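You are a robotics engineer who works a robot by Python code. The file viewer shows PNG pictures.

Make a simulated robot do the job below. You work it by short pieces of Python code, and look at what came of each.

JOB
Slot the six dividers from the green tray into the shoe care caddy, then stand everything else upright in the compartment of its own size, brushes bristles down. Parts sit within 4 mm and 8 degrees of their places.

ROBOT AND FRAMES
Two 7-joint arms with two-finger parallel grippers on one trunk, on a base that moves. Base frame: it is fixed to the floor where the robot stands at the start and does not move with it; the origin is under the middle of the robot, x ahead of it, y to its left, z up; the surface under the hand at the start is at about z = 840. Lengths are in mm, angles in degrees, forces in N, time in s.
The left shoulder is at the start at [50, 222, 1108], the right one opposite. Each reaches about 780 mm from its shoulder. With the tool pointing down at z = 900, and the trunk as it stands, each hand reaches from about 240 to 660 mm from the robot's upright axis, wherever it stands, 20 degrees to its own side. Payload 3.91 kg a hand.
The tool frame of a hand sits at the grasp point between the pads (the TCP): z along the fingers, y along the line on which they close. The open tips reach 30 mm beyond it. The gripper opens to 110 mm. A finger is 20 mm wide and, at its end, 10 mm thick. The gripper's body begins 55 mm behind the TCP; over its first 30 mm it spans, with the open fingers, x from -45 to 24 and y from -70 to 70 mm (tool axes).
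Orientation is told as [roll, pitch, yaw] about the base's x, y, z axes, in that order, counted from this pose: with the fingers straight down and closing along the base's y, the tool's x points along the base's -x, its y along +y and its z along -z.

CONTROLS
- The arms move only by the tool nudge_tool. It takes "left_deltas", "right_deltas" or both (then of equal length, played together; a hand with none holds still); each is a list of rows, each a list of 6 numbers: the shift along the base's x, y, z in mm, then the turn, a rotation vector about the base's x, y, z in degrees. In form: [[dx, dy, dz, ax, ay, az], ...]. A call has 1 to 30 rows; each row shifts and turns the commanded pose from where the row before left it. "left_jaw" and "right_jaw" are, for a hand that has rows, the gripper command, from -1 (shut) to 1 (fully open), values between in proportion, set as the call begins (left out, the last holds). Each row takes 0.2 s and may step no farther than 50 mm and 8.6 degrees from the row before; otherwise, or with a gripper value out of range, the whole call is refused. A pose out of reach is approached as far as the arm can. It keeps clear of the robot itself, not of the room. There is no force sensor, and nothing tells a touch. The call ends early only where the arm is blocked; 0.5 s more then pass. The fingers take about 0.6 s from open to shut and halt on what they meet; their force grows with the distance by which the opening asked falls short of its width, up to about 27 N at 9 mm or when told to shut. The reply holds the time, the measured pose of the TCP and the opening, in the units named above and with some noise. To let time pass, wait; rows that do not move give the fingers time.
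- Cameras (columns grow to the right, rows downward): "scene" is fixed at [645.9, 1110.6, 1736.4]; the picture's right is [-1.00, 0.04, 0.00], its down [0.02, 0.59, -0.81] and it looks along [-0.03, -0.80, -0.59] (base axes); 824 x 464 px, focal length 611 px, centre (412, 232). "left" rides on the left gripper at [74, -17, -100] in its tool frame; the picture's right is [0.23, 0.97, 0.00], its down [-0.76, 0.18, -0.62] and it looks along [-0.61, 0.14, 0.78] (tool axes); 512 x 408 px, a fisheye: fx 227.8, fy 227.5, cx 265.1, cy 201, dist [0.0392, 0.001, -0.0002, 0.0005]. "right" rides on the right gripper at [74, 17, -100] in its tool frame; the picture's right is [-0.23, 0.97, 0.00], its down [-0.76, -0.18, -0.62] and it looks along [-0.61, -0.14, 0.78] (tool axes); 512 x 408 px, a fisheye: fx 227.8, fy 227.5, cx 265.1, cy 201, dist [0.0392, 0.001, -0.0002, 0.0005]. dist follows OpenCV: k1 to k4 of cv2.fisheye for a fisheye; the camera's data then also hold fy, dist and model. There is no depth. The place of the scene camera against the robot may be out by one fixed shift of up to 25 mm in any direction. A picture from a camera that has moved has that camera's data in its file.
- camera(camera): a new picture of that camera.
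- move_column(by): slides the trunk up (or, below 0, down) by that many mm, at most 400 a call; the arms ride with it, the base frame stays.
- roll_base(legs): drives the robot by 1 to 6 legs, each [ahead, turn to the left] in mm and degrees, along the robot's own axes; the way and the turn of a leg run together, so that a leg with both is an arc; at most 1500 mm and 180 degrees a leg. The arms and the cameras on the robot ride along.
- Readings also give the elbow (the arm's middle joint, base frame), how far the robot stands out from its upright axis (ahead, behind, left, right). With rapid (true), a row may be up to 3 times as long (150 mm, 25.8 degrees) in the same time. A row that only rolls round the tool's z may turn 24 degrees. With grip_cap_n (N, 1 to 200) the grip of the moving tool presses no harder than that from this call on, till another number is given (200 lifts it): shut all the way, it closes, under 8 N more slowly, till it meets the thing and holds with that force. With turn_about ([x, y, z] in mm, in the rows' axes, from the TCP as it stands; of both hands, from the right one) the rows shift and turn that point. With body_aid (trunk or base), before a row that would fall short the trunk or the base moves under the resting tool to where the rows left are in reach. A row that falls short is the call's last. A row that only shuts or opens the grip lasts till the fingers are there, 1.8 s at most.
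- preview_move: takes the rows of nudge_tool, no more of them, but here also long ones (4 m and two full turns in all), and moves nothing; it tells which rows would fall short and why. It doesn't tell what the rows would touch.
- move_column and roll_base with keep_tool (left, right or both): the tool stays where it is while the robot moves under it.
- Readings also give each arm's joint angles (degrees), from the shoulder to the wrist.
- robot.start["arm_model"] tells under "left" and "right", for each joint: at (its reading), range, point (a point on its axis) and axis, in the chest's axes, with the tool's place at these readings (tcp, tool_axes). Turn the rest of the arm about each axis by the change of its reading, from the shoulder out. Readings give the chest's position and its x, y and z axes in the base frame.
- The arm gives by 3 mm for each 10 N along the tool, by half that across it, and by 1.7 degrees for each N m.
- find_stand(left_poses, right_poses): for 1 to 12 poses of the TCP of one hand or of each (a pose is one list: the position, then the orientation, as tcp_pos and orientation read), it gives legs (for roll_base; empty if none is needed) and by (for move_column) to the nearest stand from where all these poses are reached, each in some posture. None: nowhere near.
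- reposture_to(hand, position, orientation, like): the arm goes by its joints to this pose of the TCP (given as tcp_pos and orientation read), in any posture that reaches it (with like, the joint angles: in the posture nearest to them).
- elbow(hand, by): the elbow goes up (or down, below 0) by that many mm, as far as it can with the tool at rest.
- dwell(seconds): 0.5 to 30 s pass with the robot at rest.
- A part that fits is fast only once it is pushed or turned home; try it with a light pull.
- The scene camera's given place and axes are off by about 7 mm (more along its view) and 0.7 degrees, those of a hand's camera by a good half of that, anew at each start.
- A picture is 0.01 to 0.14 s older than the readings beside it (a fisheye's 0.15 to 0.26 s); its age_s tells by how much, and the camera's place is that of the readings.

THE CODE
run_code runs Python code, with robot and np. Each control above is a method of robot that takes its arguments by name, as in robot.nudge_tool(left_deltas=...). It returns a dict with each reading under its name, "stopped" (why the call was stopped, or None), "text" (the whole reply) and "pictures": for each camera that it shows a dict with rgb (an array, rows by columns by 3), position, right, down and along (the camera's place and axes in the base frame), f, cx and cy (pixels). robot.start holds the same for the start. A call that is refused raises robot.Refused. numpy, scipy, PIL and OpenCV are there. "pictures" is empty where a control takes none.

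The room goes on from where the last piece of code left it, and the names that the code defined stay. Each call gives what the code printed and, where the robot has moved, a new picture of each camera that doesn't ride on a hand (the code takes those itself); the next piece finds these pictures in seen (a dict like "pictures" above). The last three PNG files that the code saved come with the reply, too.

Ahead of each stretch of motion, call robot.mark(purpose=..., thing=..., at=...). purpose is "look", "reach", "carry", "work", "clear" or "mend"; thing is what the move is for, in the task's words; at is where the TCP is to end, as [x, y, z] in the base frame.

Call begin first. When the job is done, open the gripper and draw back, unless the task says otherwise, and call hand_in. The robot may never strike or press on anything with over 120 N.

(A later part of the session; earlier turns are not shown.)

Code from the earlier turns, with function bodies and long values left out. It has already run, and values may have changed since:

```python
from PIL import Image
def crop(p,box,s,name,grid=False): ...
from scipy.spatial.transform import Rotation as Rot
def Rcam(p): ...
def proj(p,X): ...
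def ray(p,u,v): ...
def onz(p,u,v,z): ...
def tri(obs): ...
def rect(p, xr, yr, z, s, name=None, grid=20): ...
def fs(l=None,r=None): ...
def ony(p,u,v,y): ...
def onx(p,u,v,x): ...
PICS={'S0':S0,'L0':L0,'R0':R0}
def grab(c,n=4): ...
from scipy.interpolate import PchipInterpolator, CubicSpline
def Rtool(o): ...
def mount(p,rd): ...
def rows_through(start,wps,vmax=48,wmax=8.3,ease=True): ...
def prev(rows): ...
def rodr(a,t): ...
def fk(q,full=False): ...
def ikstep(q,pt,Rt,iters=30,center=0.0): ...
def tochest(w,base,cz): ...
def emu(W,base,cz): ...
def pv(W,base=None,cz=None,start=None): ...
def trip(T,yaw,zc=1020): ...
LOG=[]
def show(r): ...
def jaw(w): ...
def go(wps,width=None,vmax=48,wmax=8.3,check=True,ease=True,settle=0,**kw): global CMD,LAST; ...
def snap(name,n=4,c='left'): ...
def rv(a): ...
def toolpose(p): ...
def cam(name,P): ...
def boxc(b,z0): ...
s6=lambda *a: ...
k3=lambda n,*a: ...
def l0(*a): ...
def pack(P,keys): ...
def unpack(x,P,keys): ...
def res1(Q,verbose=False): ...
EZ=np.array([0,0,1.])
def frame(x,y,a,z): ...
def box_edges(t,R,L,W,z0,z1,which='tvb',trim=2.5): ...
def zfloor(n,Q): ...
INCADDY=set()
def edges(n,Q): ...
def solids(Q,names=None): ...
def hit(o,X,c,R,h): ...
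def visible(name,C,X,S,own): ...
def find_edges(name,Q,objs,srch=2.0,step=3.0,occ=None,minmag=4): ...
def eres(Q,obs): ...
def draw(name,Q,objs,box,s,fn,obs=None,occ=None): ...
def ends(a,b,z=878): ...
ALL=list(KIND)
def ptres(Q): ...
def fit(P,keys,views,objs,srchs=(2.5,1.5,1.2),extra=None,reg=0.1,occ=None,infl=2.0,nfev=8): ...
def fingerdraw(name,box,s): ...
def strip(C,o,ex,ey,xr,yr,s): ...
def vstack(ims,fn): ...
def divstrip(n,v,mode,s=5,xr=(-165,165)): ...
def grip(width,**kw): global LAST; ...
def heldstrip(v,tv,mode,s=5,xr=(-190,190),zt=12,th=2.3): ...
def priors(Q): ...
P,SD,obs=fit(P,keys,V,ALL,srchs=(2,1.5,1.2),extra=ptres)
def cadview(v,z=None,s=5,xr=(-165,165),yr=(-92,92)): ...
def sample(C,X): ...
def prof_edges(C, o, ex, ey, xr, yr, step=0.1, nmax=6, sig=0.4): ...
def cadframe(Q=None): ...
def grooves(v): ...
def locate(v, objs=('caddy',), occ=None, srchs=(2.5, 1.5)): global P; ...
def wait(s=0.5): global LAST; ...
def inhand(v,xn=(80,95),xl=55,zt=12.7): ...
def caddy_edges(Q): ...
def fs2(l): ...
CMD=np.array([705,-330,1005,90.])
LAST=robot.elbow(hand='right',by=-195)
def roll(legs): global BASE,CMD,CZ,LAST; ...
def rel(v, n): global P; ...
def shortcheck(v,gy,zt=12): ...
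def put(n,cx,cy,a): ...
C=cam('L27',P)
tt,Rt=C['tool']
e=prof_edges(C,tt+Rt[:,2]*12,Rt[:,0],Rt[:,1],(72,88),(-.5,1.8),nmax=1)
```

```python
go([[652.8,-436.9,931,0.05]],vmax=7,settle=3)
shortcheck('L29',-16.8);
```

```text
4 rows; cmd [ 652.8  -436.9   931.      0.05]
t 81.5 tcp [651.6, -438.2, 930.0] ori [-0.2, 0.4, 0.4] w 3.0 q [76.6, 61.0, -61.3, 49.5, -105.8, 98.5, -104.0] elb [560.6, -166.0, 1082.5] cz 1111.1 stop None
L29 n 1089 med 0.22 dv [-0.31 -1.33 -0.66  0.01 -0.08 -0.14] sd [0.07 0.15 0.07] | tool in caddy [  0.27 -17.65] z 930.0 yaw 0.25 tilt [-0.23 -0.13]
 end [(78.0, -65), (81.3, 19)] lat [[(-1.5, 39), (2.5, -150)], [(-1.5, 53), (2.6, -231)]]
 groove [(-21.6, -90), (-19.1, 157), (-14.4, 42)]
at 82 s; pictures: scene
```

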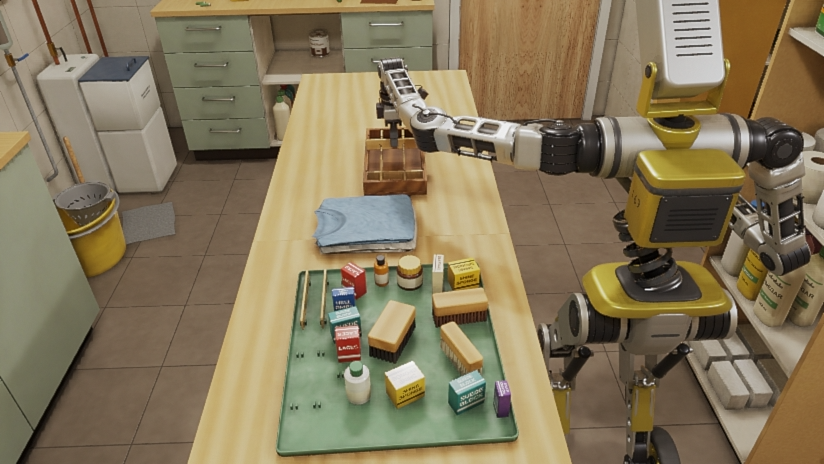

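```python
robot.mark(purpose='work',thing='second short divider',at=[652,-437.5,892])
go([[652.8,-436.6,889,-0.1]],vmax=7,settle=3)
shortcheck('L30',-16.8)
draw('L30',P,['caddy']+sorted(INCADDY),(60,0,500,260),3,'a.png');
```

```text
11 rows; cmd [ 652.8 -436.6  889.    -0.1]
t 83.8 tcp [652.4, -437.9, 899.9] ori [-0.9, 0.6, 0.0] w 3.1 q [72.4, 61.1, -61.2, 49.0, -104.3, 93.8, -104.5] elb [564.5, -167.8, 1072.6] cz 1110.9 stop None
L30 n 1055 med 0.16 dv [-0.57 -0.7  -0.38  0.02  0.06 -0.01] sd [0.04 0.13 0.05] | tool in caddy [  0.79 -17.41] z 899.6 yaw 0.08 tilt [-0.61 -0.87]
 end [(77.2, -54), (78.7, -57)] lat [[(-2.7, 79), (3.9, -131)], [(-1.6, 121), (2.7, -237)]]
 groove [(-21.6, -123), (-19.0, 156), (-14.7, -185)]
at 84 s; pictures: scene, a.png
```

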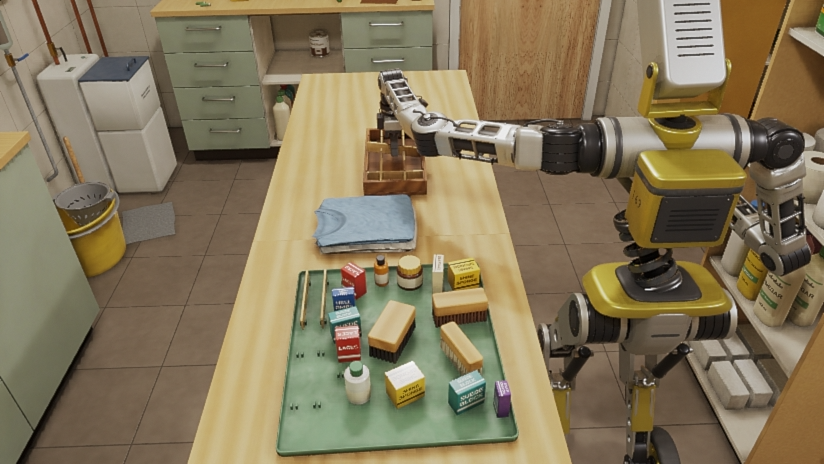

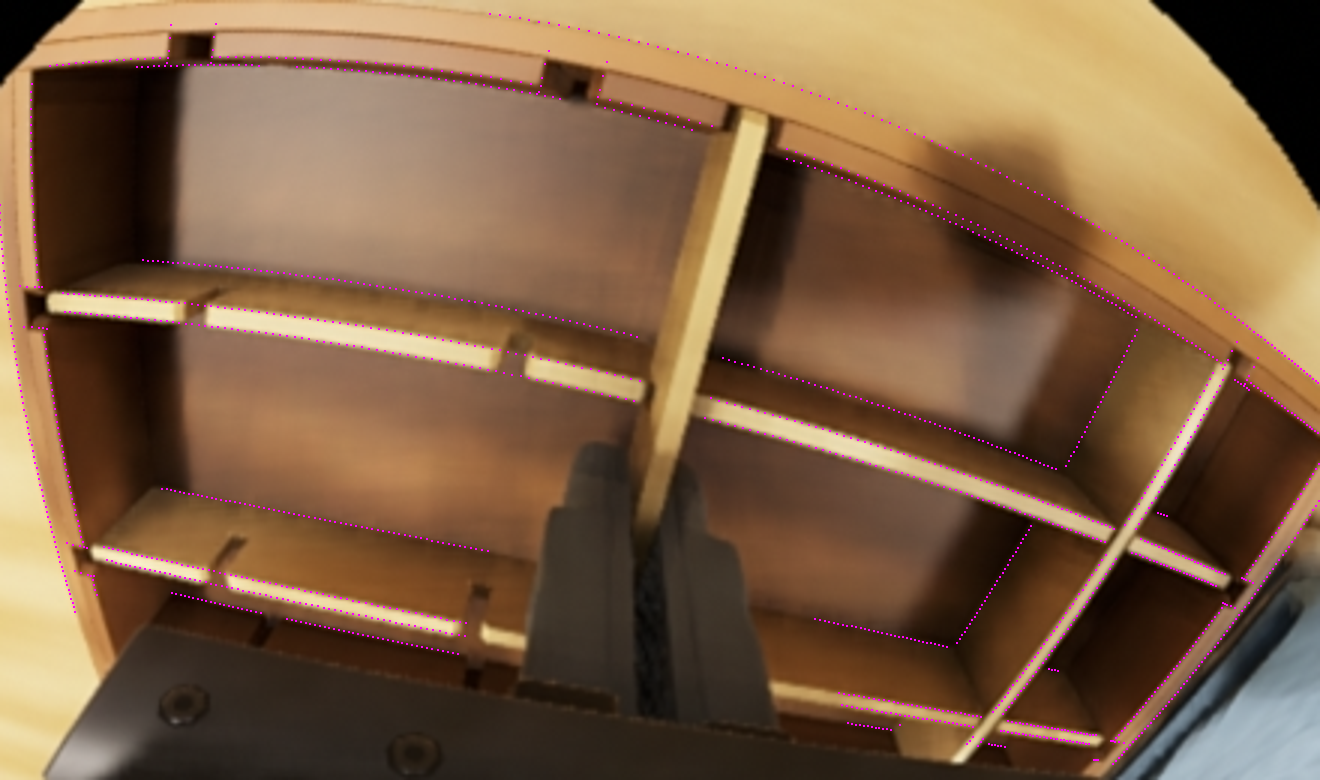

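```python
crop(PICS['L30'],(230,20,350,190),7,'a.png',10); crop(PICS['L24'],(230,20,350,190),7,'b.png',10)
S30=snap('S30',c='scene',n=6); crop(S30,(355,120,435,200),12,'c.png',10)
print(LAST['text'])
for v in ('L29','L30'):
    C=cam(v,P); t,R=cadframe()
    for nm,x in (('long1',-26.5),('long2',37.6)):
        print(v,nm,[prof_edges(C,t+R[:,0]*x+[0,0,879.9-t[2]],R[:,1],R[:,0],(g-7,g+7),(-1,1),nmax=2) for g in (-109.8,-45.2)],[prof_edges(C,t+R[:,1]*y+[0,0,879.9-t[2]],R[:,0],R[:,1],(x-5,x+5),(-4,4),nmax=2) for y in (-80,-32,40)])
```

```text
time: 83.8
left_tcp_pos: [652.4, -437.9, 899.9]
left_orientation: [-0.9, 0.6, 0.0]
left_gripper_width: 3.1
left_joint angles: [72.4, 61.1, -61.2, 49.0, -104.3, 93.8, -104.5]
left_elbow: [564.5, -167.8, 1072.6]
right_tcp_pos: [-162.7, -257.6, 678.5]
right_orientation: [0.1, 0.0, -90.0]
right_gripper_width: 109.9
right_joint angles: [-9.0, 22.4, -9.8, 114.7, -159.6, 100.5, -162.1]
right_elbow: [-242.7, 16.9, 835.2]
left joints allow a turn about the tool's z of: [60.0, -280.0]
trunk travel left (down, up): [-352.0, 131.0]
robot x, y, heading: [92.6, 39.8, -90.3]
stands out: [535.0, 293.0, 609.0, 397.0]
chest position: [88.3, 42.4, 1110.9]
chest axes: [[-0.0016, -1.0, 0.0016], [1.0, -0.0016, 0.0019], [-0.0019, 0.0016, 1.0]]
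L29 long1 [[(-112.0, -100), (-106.9, 101)], [(-49.6, -83), (-43.2, 107)]] [[(-28.4, 114), (-24.2, -113)], [(-28.4, 116), (-24.2, -99)], [(-28.5, 137), (-24.1, -122)]]
L29 long2 [[(-112.1, -80), (-107.3, 115)], [(-49.3, -93), (-43.4, 106)]] [[(35.8, 110), (40.3, -90)], [(35.6, 39), (40.1, -28)], [(35.6, 68), (40.0, -63)]]
L30 long1 [[(-111.8, -102), (-106.7, 125)], [(-48.1, -78), (-43.1, 129)]] [[(-28.7, 126), (-24.4, -126)], [(-28.7, 142), (-24.4, -123)], [(-28.7, 125), (-24.5, -105)]]
L30 long2 [[(-111.8, -85), (-106.7, 111)], [(-48.0, -87), (-43.0, 135)]] [[(36.1, 99), (40.5, -101)], [(36.2, 38), (40.6, -37)], [(36.1, 67), (40.5, -54)]]
at 84 s; pictures: a.png, b.png, c.png
```

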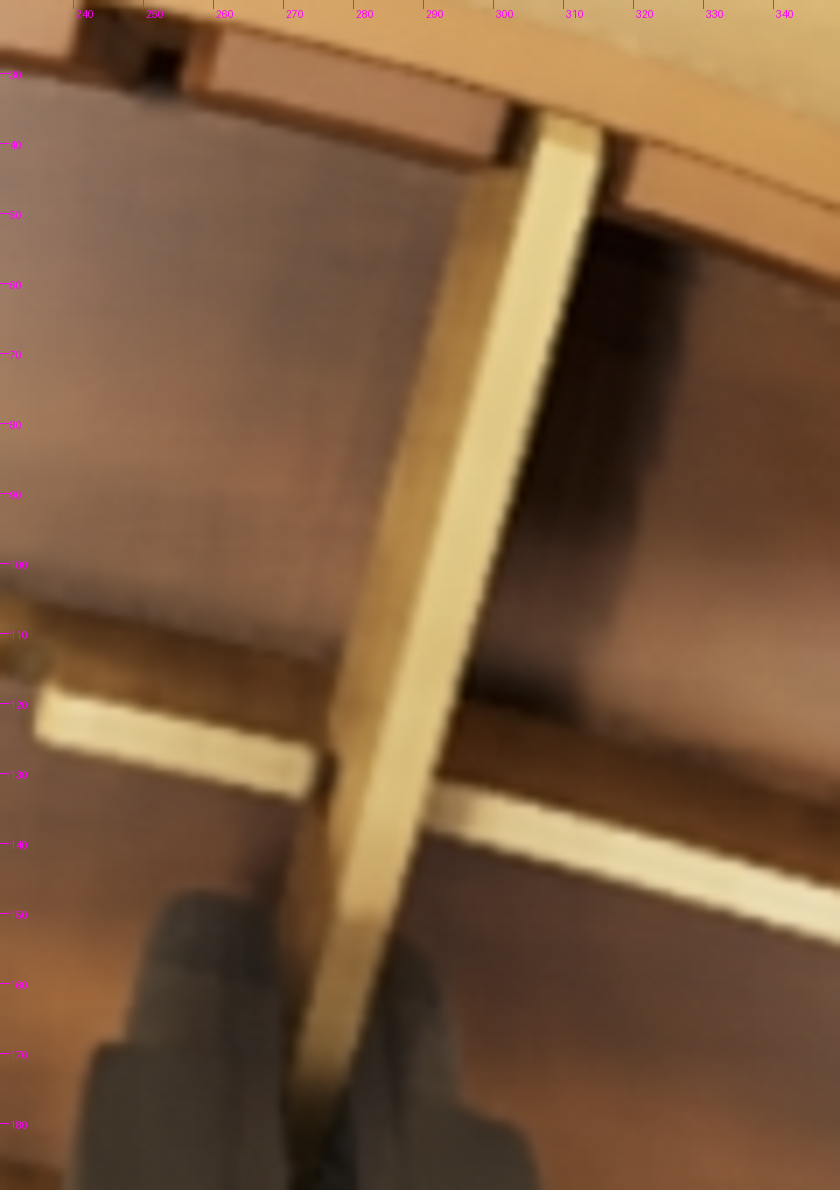

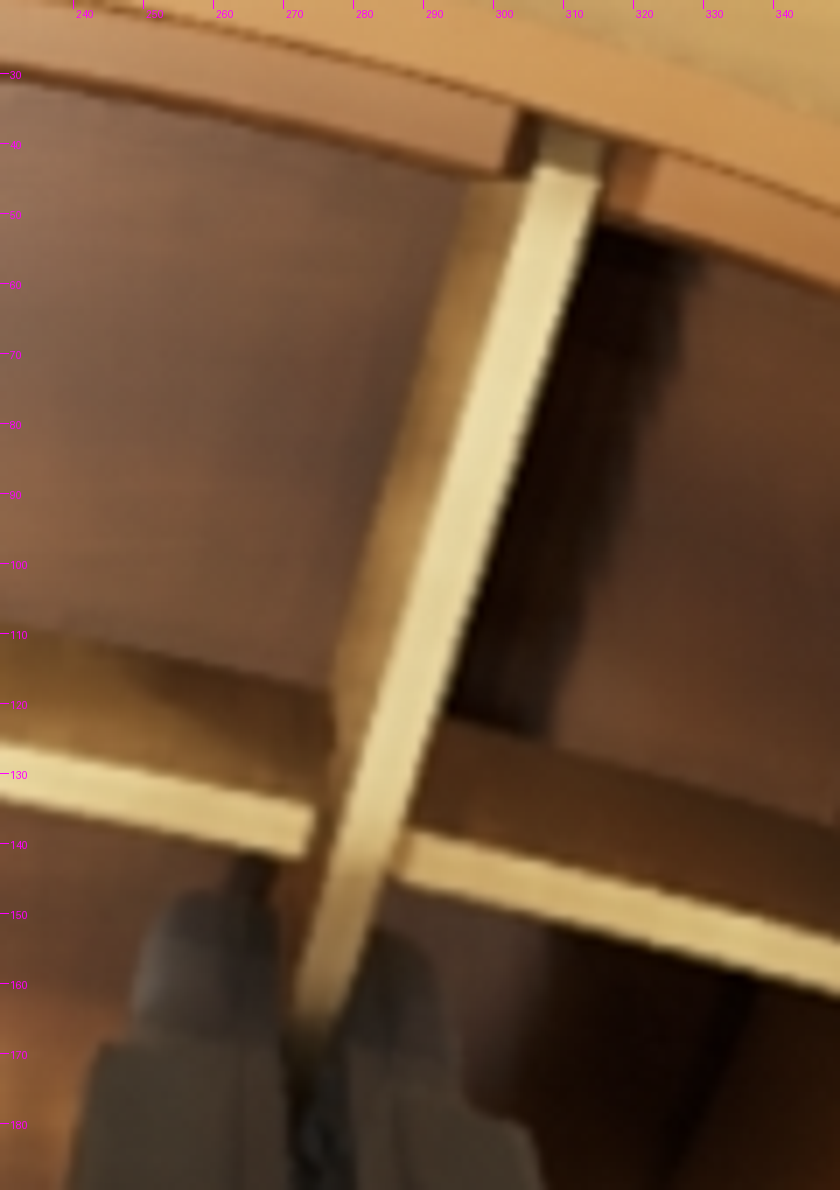

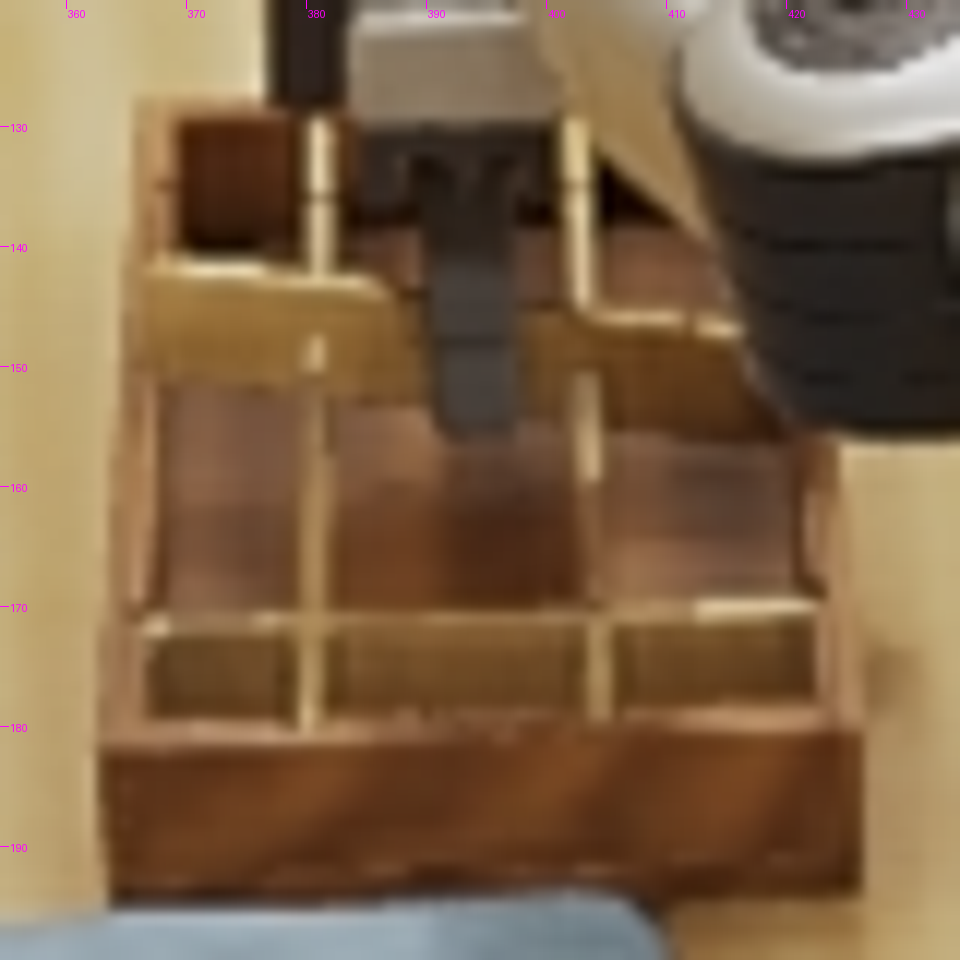

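```python
def Rcmd(c): return rv([0,0,c[3]])@rv([0,c[4],0])
def path_rows(start,wps,vmax=48,wmax=8.3,ease=True):
    Pn=[np.array(start,float)]
    for w in wps: Pn.append(np.r_[w,Pn[-1][4]] if len(w)==4 else np.array(w,float))
    Pn=np.array(Pn); d=np.diff(Pn,axis=0)
    cst=lambda d:np.maximum(np.linalg.norm(d[:,:3],axis=1)/vmax,np.linalg.norm(d[:,3:],axis=1)/wmax)
    t=np.r_[0,np.cumsum(np.maximum(cst(d),1e-3))]
    s=np.linspace(0,t[-1],2000); Q=PchipInterpolator(t,Pn,axis=0)(s)
    cost=np.r_[0,np.cumsum(cst(np.diff(Q,axis=0))+1e-12)]; T=cost[-1]
    for n in range(1,200):
        w=np.ones(n)
        if ease and n>=2: w[0]=w[-1]=0.5
        if w.sum()>=T-1e-9: break
    u=np.r_[0,np.cumsum(w)]/w.sum()*T
    Z=np.stack([np.interp(u,cost,Q[:,k]) for k in range(5)],1)
    rows=[[*(b-a)[:3].tolist(),*np.degrees(Rot.from_matrix(Rcmd(b)@Rcmd(a).T).as_rotvec()).tolist()] for a,b in zip(Z[:-1],Z[1:])]
    return rows,Z
def go(wps,width=None,vmax=48,wmax=8.3,check=True,ease=True,settle=0,**kw):
    global CMD,LAST
    if len(CMD)==4: CMD=np.r_[CMD,0.]
    rows,Z=path_rows(CMD,wps,vmax,wmax,ease)
    if check:
        D=rows
        if len(rows)>30:
            Zs=Z[sorted(set(list(range(0,len(Z),2))+[len(Z)-1]))]
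            D=[[*(b-a)[:3].tolist(),*np.degrees(Rot.from_matrix(Rcmd(b)@Rcmd(a).T).as_rotvec()).tolist()] for a,b in zip(Zs[:-1],Zs[1:])]
        o=robot.preview_move(left_deltas=D)
        if not o['text'].startswith('every row is in reach'): raise RuntimeError('preview: '+o['text'])
    rows=rows+[[0]*6]*settle
    for i in range(0,len(rows),30):
        k=dict(kw)
        if width is not None: k['left_jaw']=jaw(width)
        r=robot.nudge_tool(left_deltas=rows[i:i+30],**k); LAST=r
        if r['stopped']: show(r); print(r['text']); raise RuntimeError('stopped')
    CMD=Z[-1].copy(); LOG.append((CMD.copy(),r))
    print(len(rows),'rows; cmd',CMD); show(r); return r
robot.mark(purpose='mend',thing='second short divider',at=[654,-437,925])
go([[652.8,-436.6,912,-0.1,0],[654,-436.6,928,-0.1,9.0]],vmax=10,wmax=4,settle=3)
L31=snap('L31'); L31['held']=[(np.array([0,0.6,15.]),rv([0,-9,0]),np.array([80,2.5,17]))]; locate('L31',['caddy']+sorted(INCADDY))
S31=snap('S31',c='scene',n=8)
t,R=cadframe(); tt,Rt=cam('L31',P)['tool']; yl=(R.T@(tt-t))[1]+.6
vstack([strip(cam('S31',P),t+R[:,1]*(yl+2),R[:,0],EZ,(-100,100),(-20,60),7),strip(cam('S30',P),t+R[:,1]*(-14.8),R[:,0],EZ,(-100,100),(-40,40),7)],'a.png')
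draw('L31',P,['caddy']+sorted(INCADDY),(60,0,500,260),3,'b.png');
```

```text
9 rows; cmd [ 654.  -436.6  928.    -0.1    9. ]
t 85.7 tcp [653.6, -437.3, 926.9] ori [-0.4, 9.2, 0.2] w 3.1 q [78.1, 58.0, -59.4, 38.0, -101.4, 100.4, -111.5] elb [552.9, -179.7, 1084.2] cz 1110.9 stop None
L31 n 1092 med 0.26 dv [ 0.08 -0.37  0.16 -0.04 -0.07 -0.1 ] sd [0.09 0.16 0.07] | tool in caddy [  2.58 -16.21] z 927.2 yaw 0.08 tilt [-9.07 -0.49]
at 86 s; pictures: scene, a.png, b.png
```

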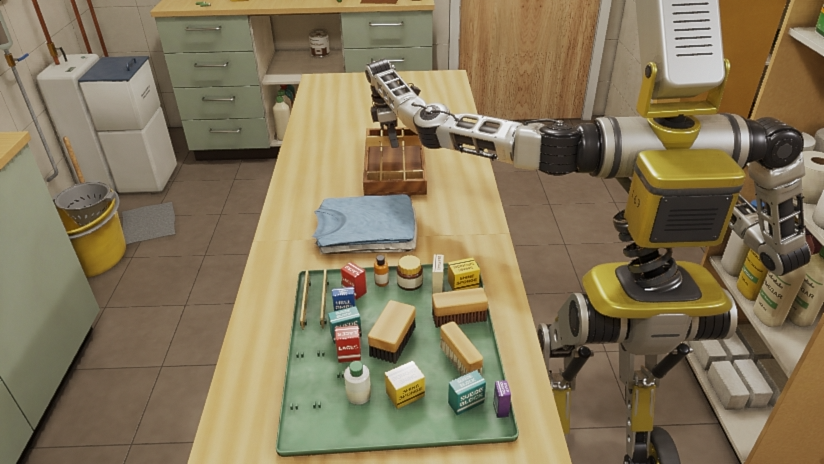

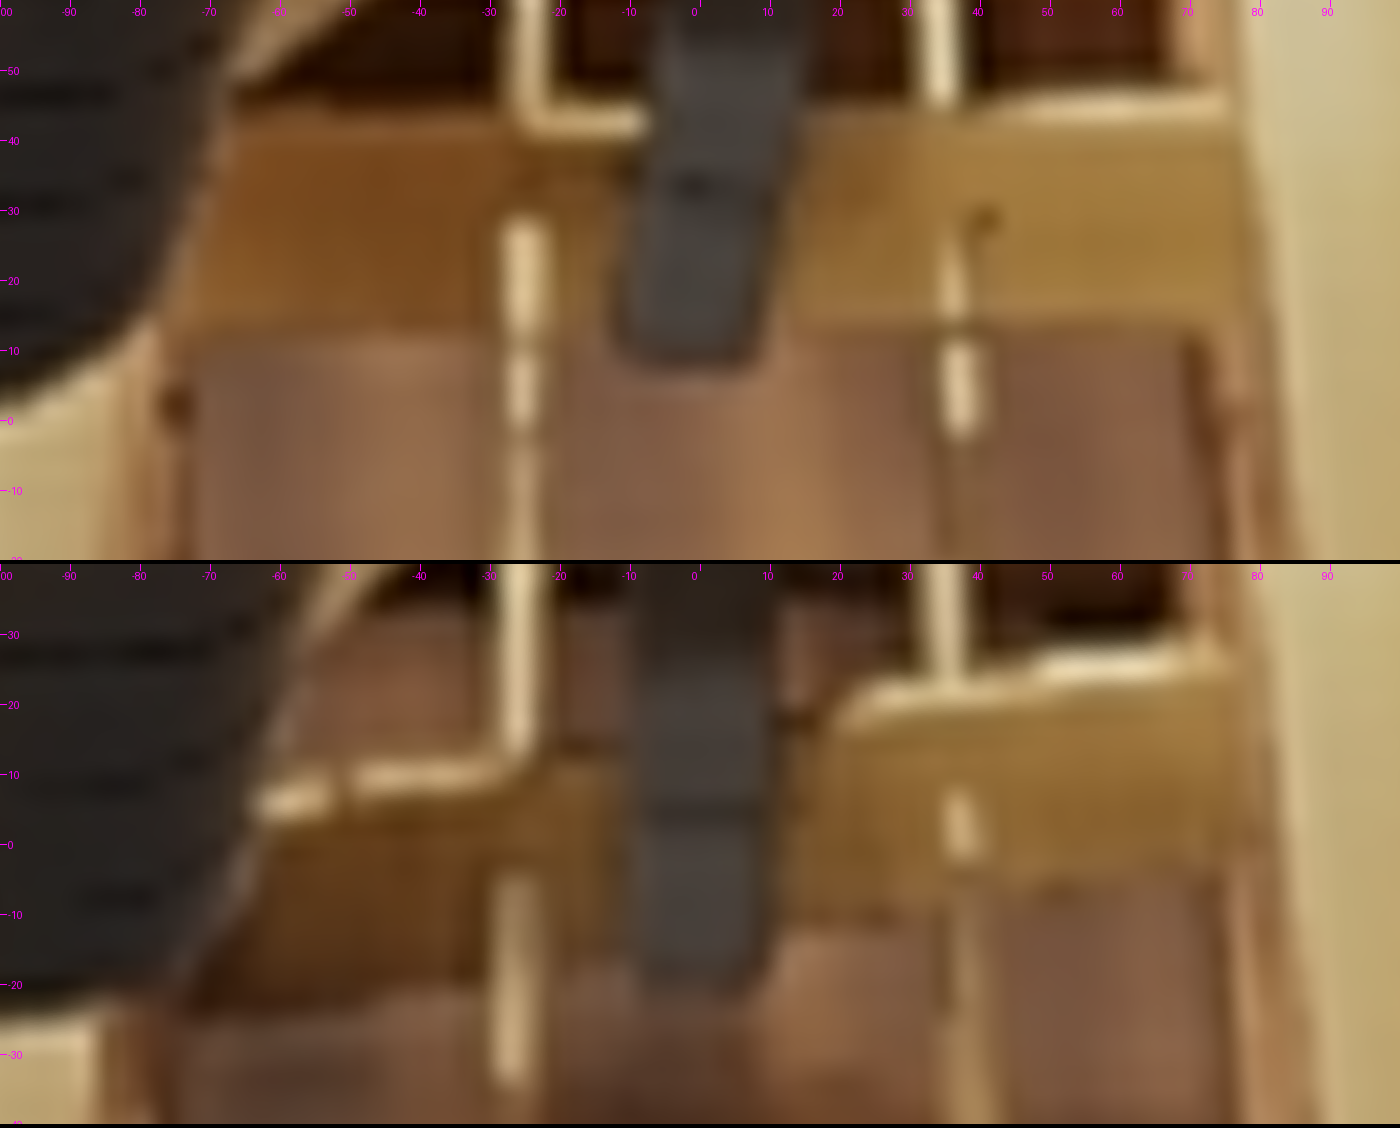

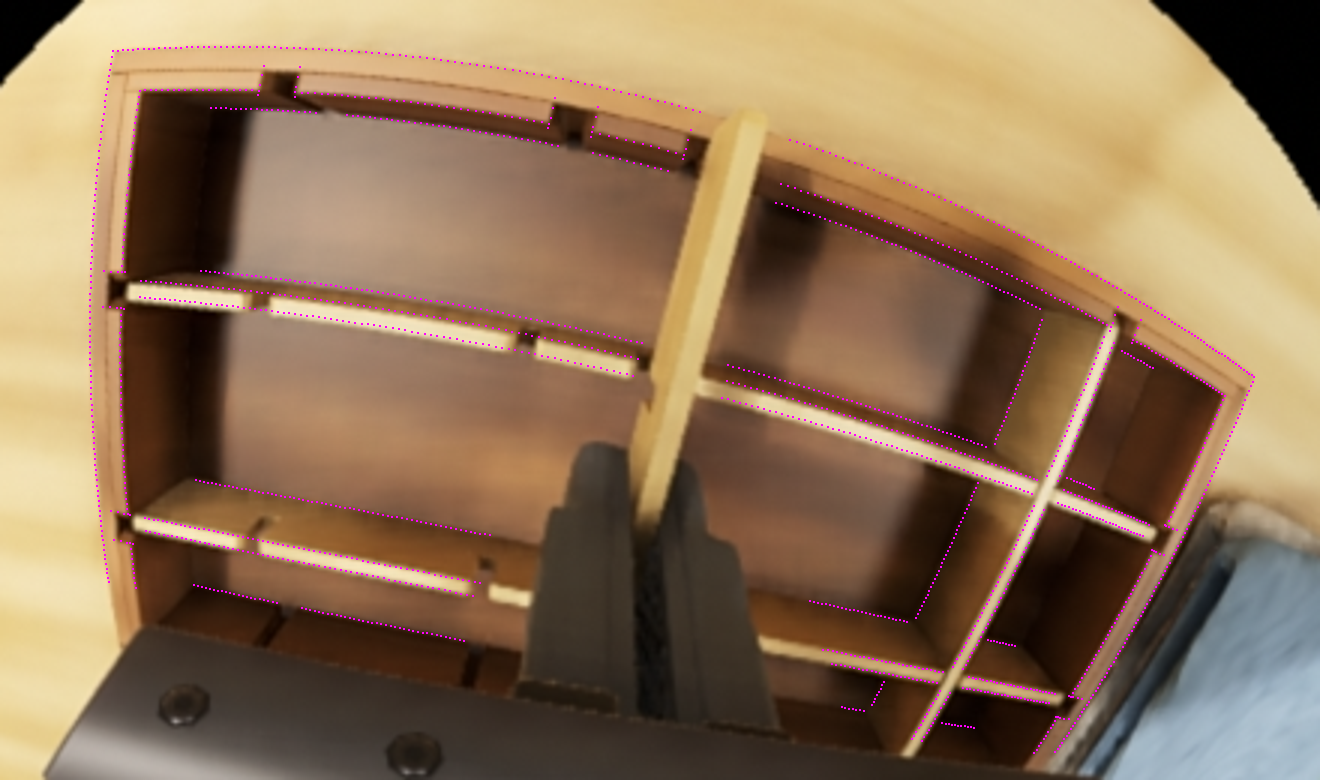

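```python
Cs=cam('S31',P); t,R=cadframe()
for x in (-62,-45,-17,22,50,62):
    o=t+R[:,1]*(yl+2)+R[:,0]*x
    print(x,'bottom',prof_edges(Cs,o,EZ,R[:,0],(6,20),(-5,5),nmax=1,sig=1),'top',prof_edges(Cs,o,EZ,R[:,0],(36,52),(-5,5),nmax=2,sig=1),'s3 top',prof_edges(Cs,t+R[:,1]*100.2+R[:,0]*x,EZ,R[:,0],(-10,4),(-5,5),nmax=2,sig=1))
for v in ('L31',):
    C=cam(v,P); tt,Rt=C['tool']; print('cam in caddy',R.T@(C['position']-t))
    for z in (40,42,44):
        o=t+R[:,1]*yl+[0,0,z]
        print(z,'end',prof_edges(C,o,R[:,0],R[:,1],(-86,-70),(-1,1),nmax=3),[prof_edges(C,o+R[:,0]*x,R[:,1],R[:,0],(-4.5,5),(-3,3),nmax=2) for x in (-68,-45,-25)])
    ims=[strip(C,t+R[:,1]*yl+[0,0,42],R[:,0],R[:,1],(-95,10),(-12,12),14),strip(C,t+R[:,1]*(yl-2)+[0,0,0],R[:,0],EZ,(-95,10),(5,48),14)]
for v,z in (('L24',-4.2),('L29',33.9)):
    C=cam(v,P); tt,Rt=C['tool']; y_=(R.T@(tt-t))[1]+.6
    ims.append(strip(C,t+R[:,1]*y_+[0,0,z],R[:,0],R[:,1],(-95,10),(-12,12),14))
vstack(ims,'a.png')
```

```text
-62 bottom [(14.5, 4)] top [(44.5, -17), (49.6, 19)] s3 top [(-4.2, 42), (0.6, -45)]
-45 bottom [(11.9, -13)] top [(39.1, 6), (44.0, -23)] s3 top [(-5.2, 22), (0.8, -19)]
-17 bottom [(14.3, 1)] top [(40.4, 40), (45.2, -44)] s3 top [(-5.1, 37), (-0.3, -32)]
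22 bottom [(13.9, 8)] top [(40.6, 3), (45.4, -24)] s3 top [(-4.5, 6), (-0.0, -15)]
50 bottom [(14.6, 12)] top [(42.1, 20), (46.7, -49)] s3 top [(-5.3, 15), (0.6, -20)]
62 bottom [(14.9, 9)] top [(42.4, 26), (47.1, -54)] s3 top [(-5.3, 20), (0.3, -13)]
cam in caddy [-51.02 -34.17 151.07]
40 end [(-82.3, -5), (-78.4, -9), (-76.2, 15)] [[(-1.9, 43), (2.3, -178)], [(-1.7, 42), (2.4, -116)], [(-1.6, 30), (2.5, -137)]]
42 end [(-81.8, -5), (-77.8, 9), (-75.7, 14)] [[(-2.2, 44), (1.9, -178)], [(-2.0, 42), (2.0, -117)], [(-1.9, 30), (2.1, -140)]]
44 end [(-81.3, -5), (-77.3, 8), (-75.3, 12)] [[(-2.5, 44), (1.5, -175)], [(-2.3, 42), (1.6, -117)], [(-2.2, 30), (1.7, -143)]]
at 86 s; pictures: a.png
```

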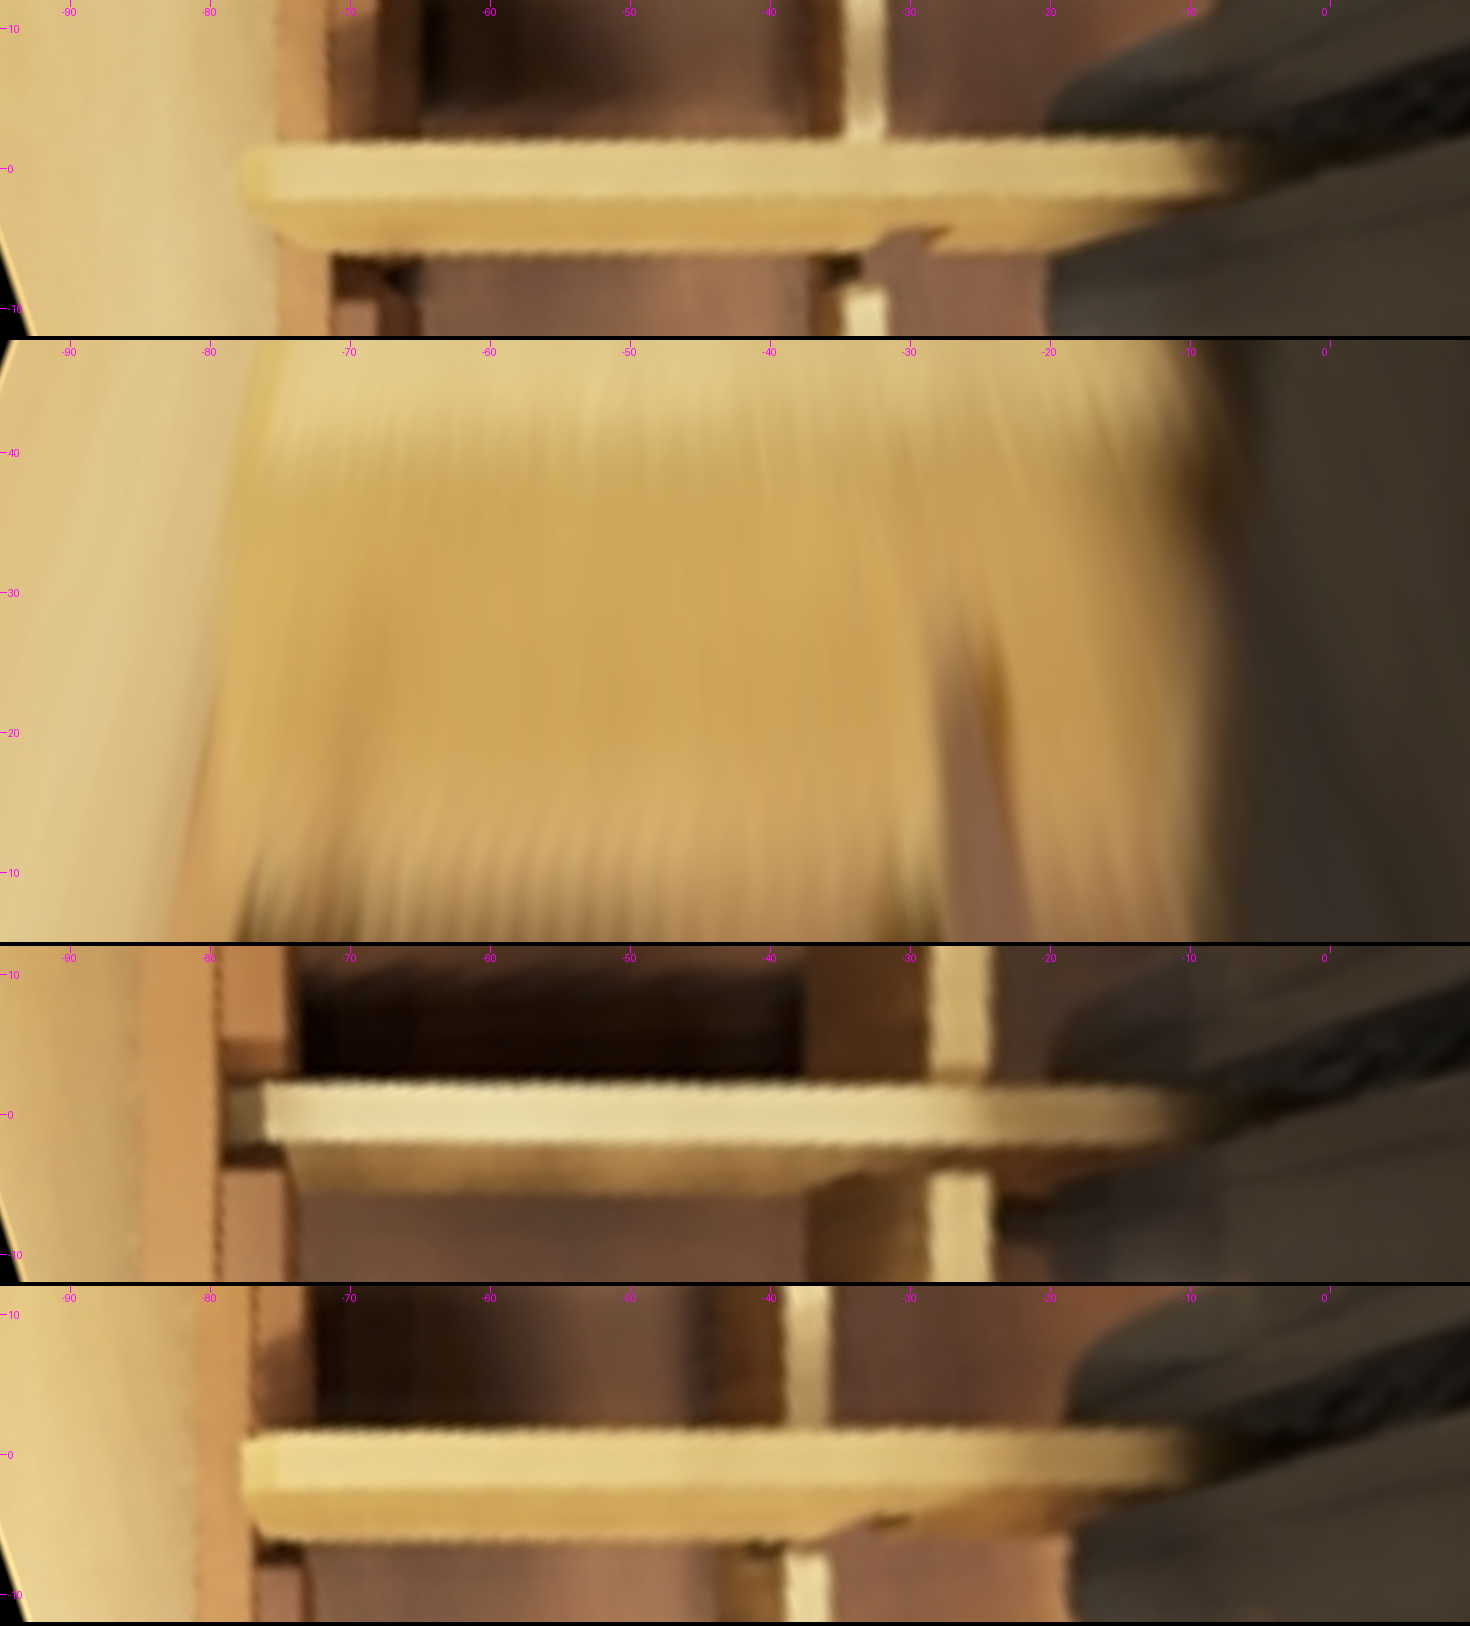

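```python
robot.mark(purpose='work',thing='second short divider',at=[653,-438,882])
go([[654,-437.6,924,-0.15,9.0],[654,-437.6,916.3,-0.15,9.0]],vmax=5,settle=3)
L32=snap('L32'); L32['held']=L31['held']; locate('L32',['caddy']+sorted(INCADDY))
C=cam('L32',P); tt,Rt=C['tool']; loc=R.T@(tt-t); z=loc[2]-4.1
print('end',prof_edges(C,t+R[:,1]*(loc[1]+.8)+[0,0,z],R[:,0],R[:,1],(-86,-70),(-1,1),nmax=3))
S32=snap('S32',c='scene',n=6)
vstack([strip(C,t+R[:,1]*(-16.8)+[0,0,z],R[:,0],R[:,1],(-95,10),(-12,12),14),strip(C,t+R[:,1]*(-16.8),R[:,0],R[:,1],(-95,10),(-12,12),14),strip(cam('S32',P),t+R[:,1]*(-14.8),R[:,0],EZ,(-100,100),(-20,45),7)],'a.png')
```

```text
7 rows; cmd [ 654.   -437.6   916.3    -0.15    9.  ]
t 87.2 tcp [654.4, -440.0, 916.3] ori [-0.3, 9.1, 0.1] w 3.1 q [76.9, 57.5, -59.5, 37.1, -101.2, 99.0, -112.0] elb [555.3, -182.5, 1079.3] cz 1110.9 stop None
L32 n 1066 med 0.23 dv [-0.8  -0.28 -0.73 -0.12 -0.01 -0.07] sd [0.08 0.14 0.06] | tool in caddy [  2.56 -18.1 ] z 915.8 yaw 0.08 tilt [-9.05 -0.42]
end [(-85.4, -5), (-78.6, 17), (-76.4, 13)]
at 87 s; pictures: scene, a.png
```

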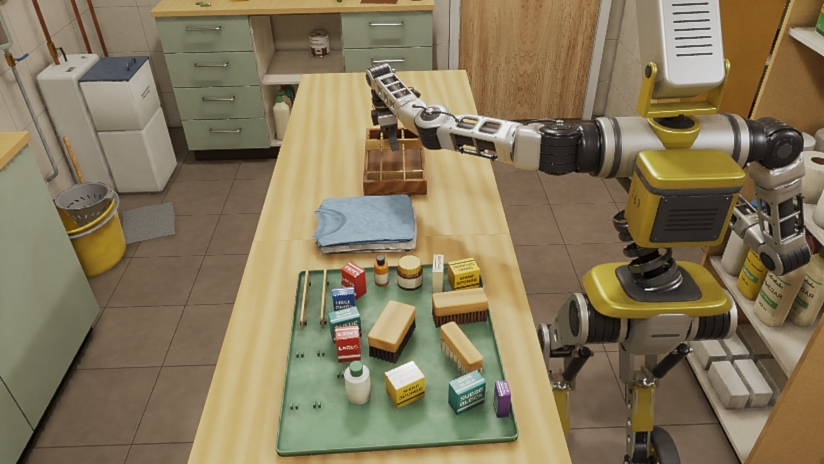

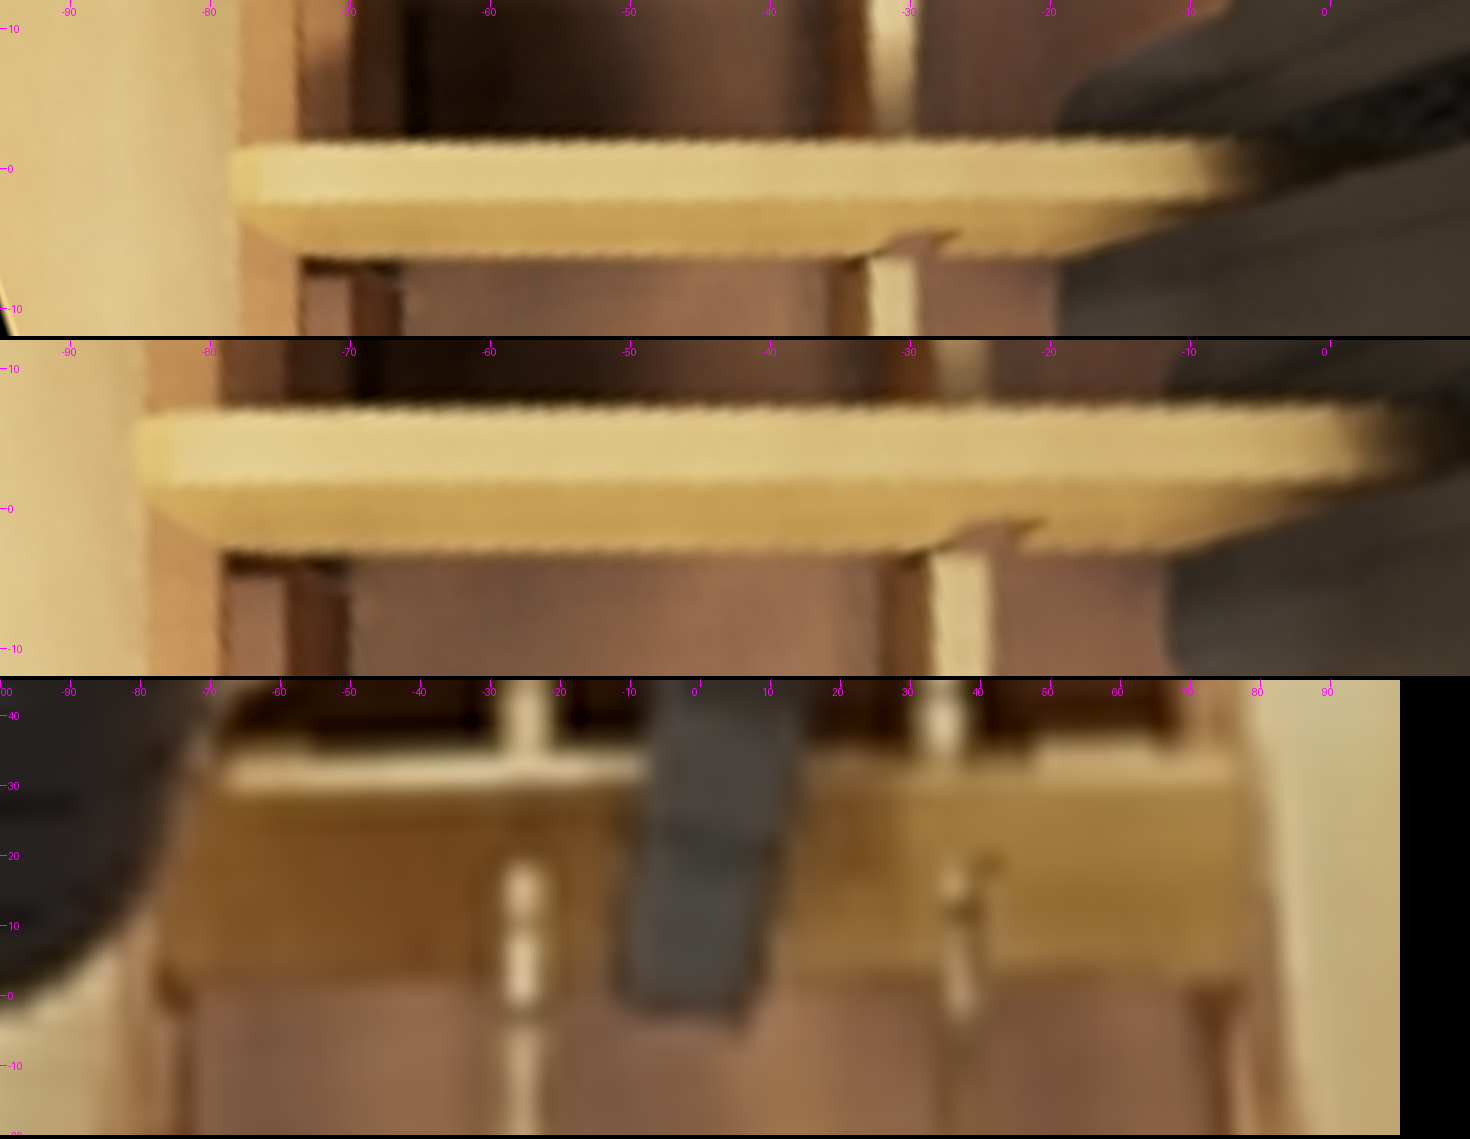

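```python
def heldlat(v,zt,pitch=0,xs=(25,45,72)):
    C=cam(v,P); tt,Rt=C['tool']; out=[]
    for x in xs:
        o=tt+Rt[:,2]*(zt+x*np.tan(np.radians(pitch)))+Rt[:,0]*x
        out.append([a for a,b in prof_edges(C,o,Rt[:,1],Rt[:,0],(-7.5,4.5),(-3,3),nmax=3,step=.02)])
    print(v,out)
for v in ('L30','L31','L32'): heldlat(v,2.1,10.5)
a=Image.fromarray(PICS['L31']['rgb']).crop((270,25,330,85)).resize((720,720),Image.BICUBIC); b=Image.fromarray(PICS['L32']['rgb']).crop((270,25,330,85)).resize((720,720),Image.BICUBIC)
im=Image.new('RGB',(1440,720)); im.paste(a,(0,0)); im.paste(b,(720,0)); im.save('a.png')
```

```text
L30 [[-5.0, -1.14, 3.1], [-4.88, -1.08, 3.14], [-4.96, -1.12, 3.24]]
L31 [[-5.04, -0.94, 3.1], [-5.0, -0.94, 3.14], [-4.98, -0.96, 3.2]]
L32 [[-5.02, -0.98, 3.1], [-4.96, -0.94, 3.2], [-4.88, -0.94, 3.3]]
at 87 s; pictures: a.png
```

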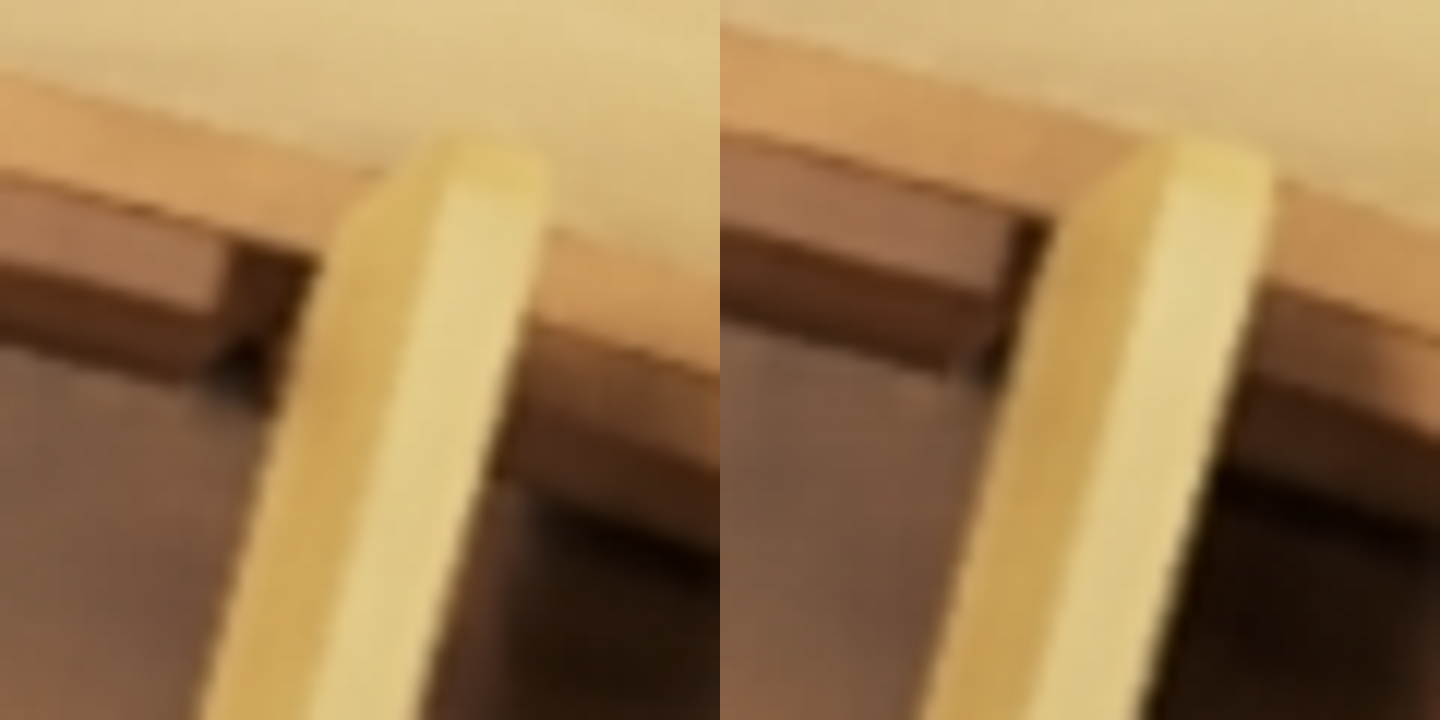

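```python
go([[654.4,-437.1,914.3,-0.15,7.5],[652.6,-437.0,912.8,-0.15,7.5],[653.9,-437.0,907,-0.15,10],[654.1,-437.0,901,-0.15,10]],vmax=2.6,wmax=1.3,ease=False,settle=3)
L33=snap('L33'); L33['held']=L31['held']; locate('L33',['caddy']+sorted(INCADDY)); heldlat('L33',2.1,10.5)
C=cam('L33',P); tt,Rt=C['tool']; loc=R.T@(tt-t); S33=snap('S33',c='scene',n=6)
vstack([strip(C,t+R[:,1]*(-16.8)+[0,0,loc[2]-1],R[:,0],R[:,1],(-95,10),(-12,12),14),strip(cam('S33',P),t+R[:,1]*(-14.8),R[:,0],EZ,(-100,100),(-30,35),7)],'a.png')
```

```text
10 rows; cmd [ 654.1  -437.    901.     -0.15   10.  ]
t 89.3 tcp [654.3, -438.0, 901.2] ori [-0.4, 10.6, -0.2] w 3.1 q [75.7, 56.4, -59.3, 34.0, -100.2, 97.9, -114.3] elb [549.2, -186.3, 1077.0] cz 1110.9 stop None
L33 n 1108 med 0.22 dv [ 0.03 -1.43 -0.78 -0.02 -0.03 -0.01] sd [0.06 0.13 0.06] | tool in caddy [  3.37 -17.11] z 900.7 yaw -0.20 tilt [-10.52  -0.35]
L33 [[-5.02, -1.02, 3.12], [-4.98, -0.98, 3.22], [-4.78, -1.0, 3.3]]
at 89 s; pictures: scene, a.png
```

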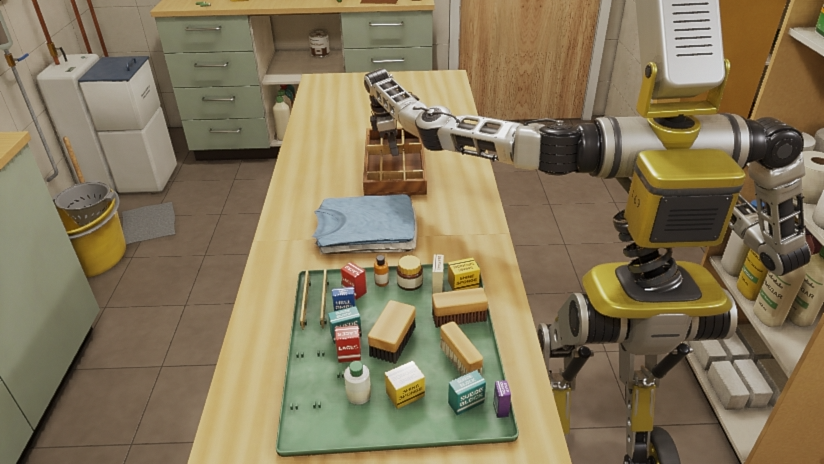

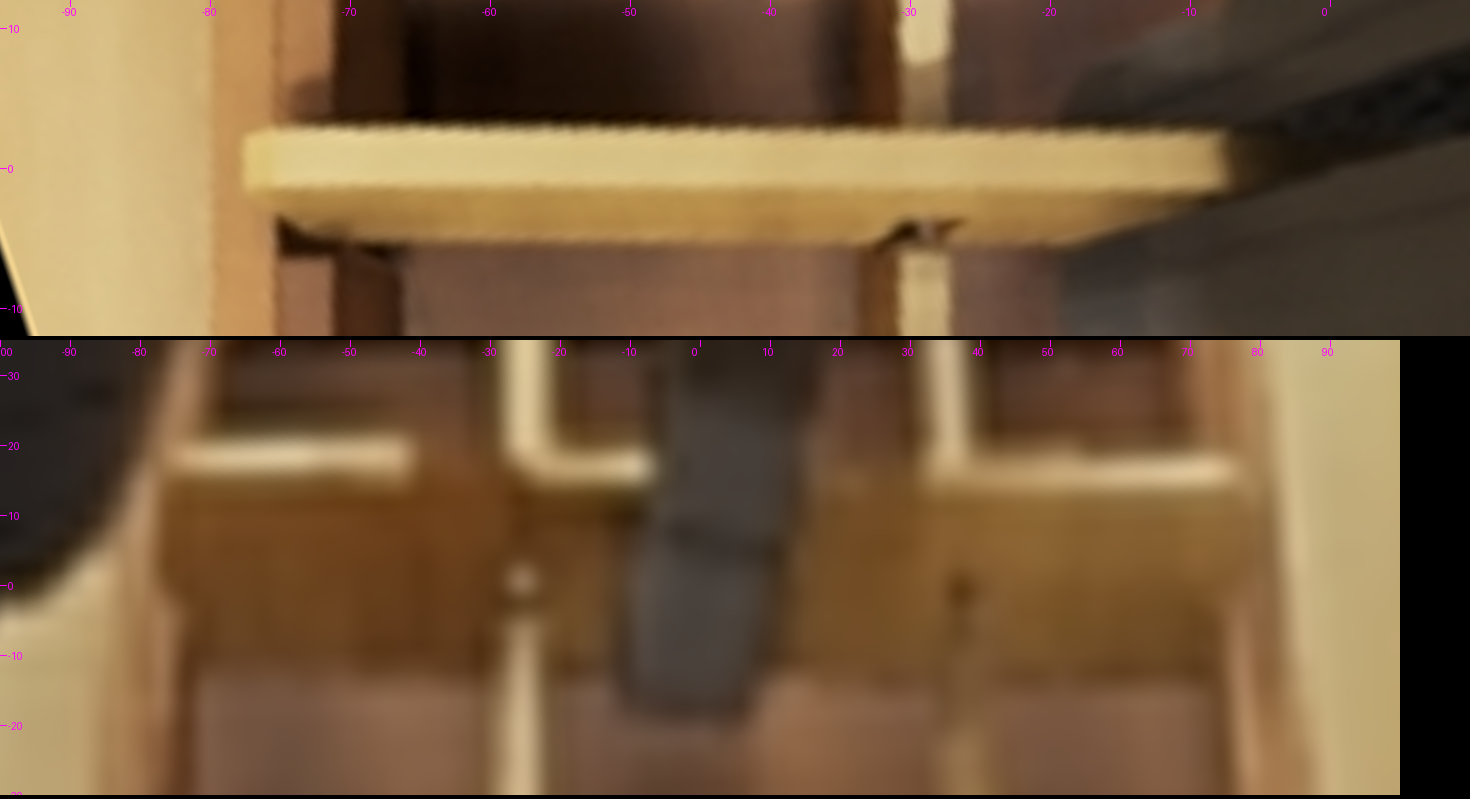

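```python
go([[653.6,-437.0,897,-0.1,9.3],[653.6,-437.0,883,-0.1,9.3]],vmax=5,settle=3)
L34=snap('L34'); L34['held']=L31['held']; locate('L34',['caddy']+sorted(INCADDY)); heldlat('L34',2.1,10.5)
S34=snap('S34',c='scene',n=6)
vstack([strip(cam('L34',P),t+R[:,1]*(-16.8)+[0,0,-3],R[:,0],R[:,1],(-95,10),(-12,12),14),strip(cam('S34',P),t+R[:,1]*(-14.8),R[:,0],EZ,(-100,100),(-40,25),7)],'a.png')
```

```text
8 rows; cmd [ 653.6 -437.   883.    -0.1    9.3]
t 91.0 tcp [653.7, -439.2, 882.9] ori [-0.5, 9.6, -0.2] w 3.1 q [73.1, 56.5, -59.3, 35.0, -99.7, 95.3, -113.8] elb [550.4, -182.5, 1069.9] cz 1110.9 stop None
L34 n 1030 med 0.21 dv [-0.64 -0.68 -0.56 -0.04 -0.04 -0.08] sd [0.03 0.13 0.06] | tool in caddy [  2.18 -18.07] z 882.7 yaw -0.17 tilt [-9.51 -0.43]
L34 [[-3.26, -1.14, 3.08], [-4.82, -1.1, 3.22], [-4.5, -1.08, 3.26]]
at 91 s; pictures: scene, a.png
```

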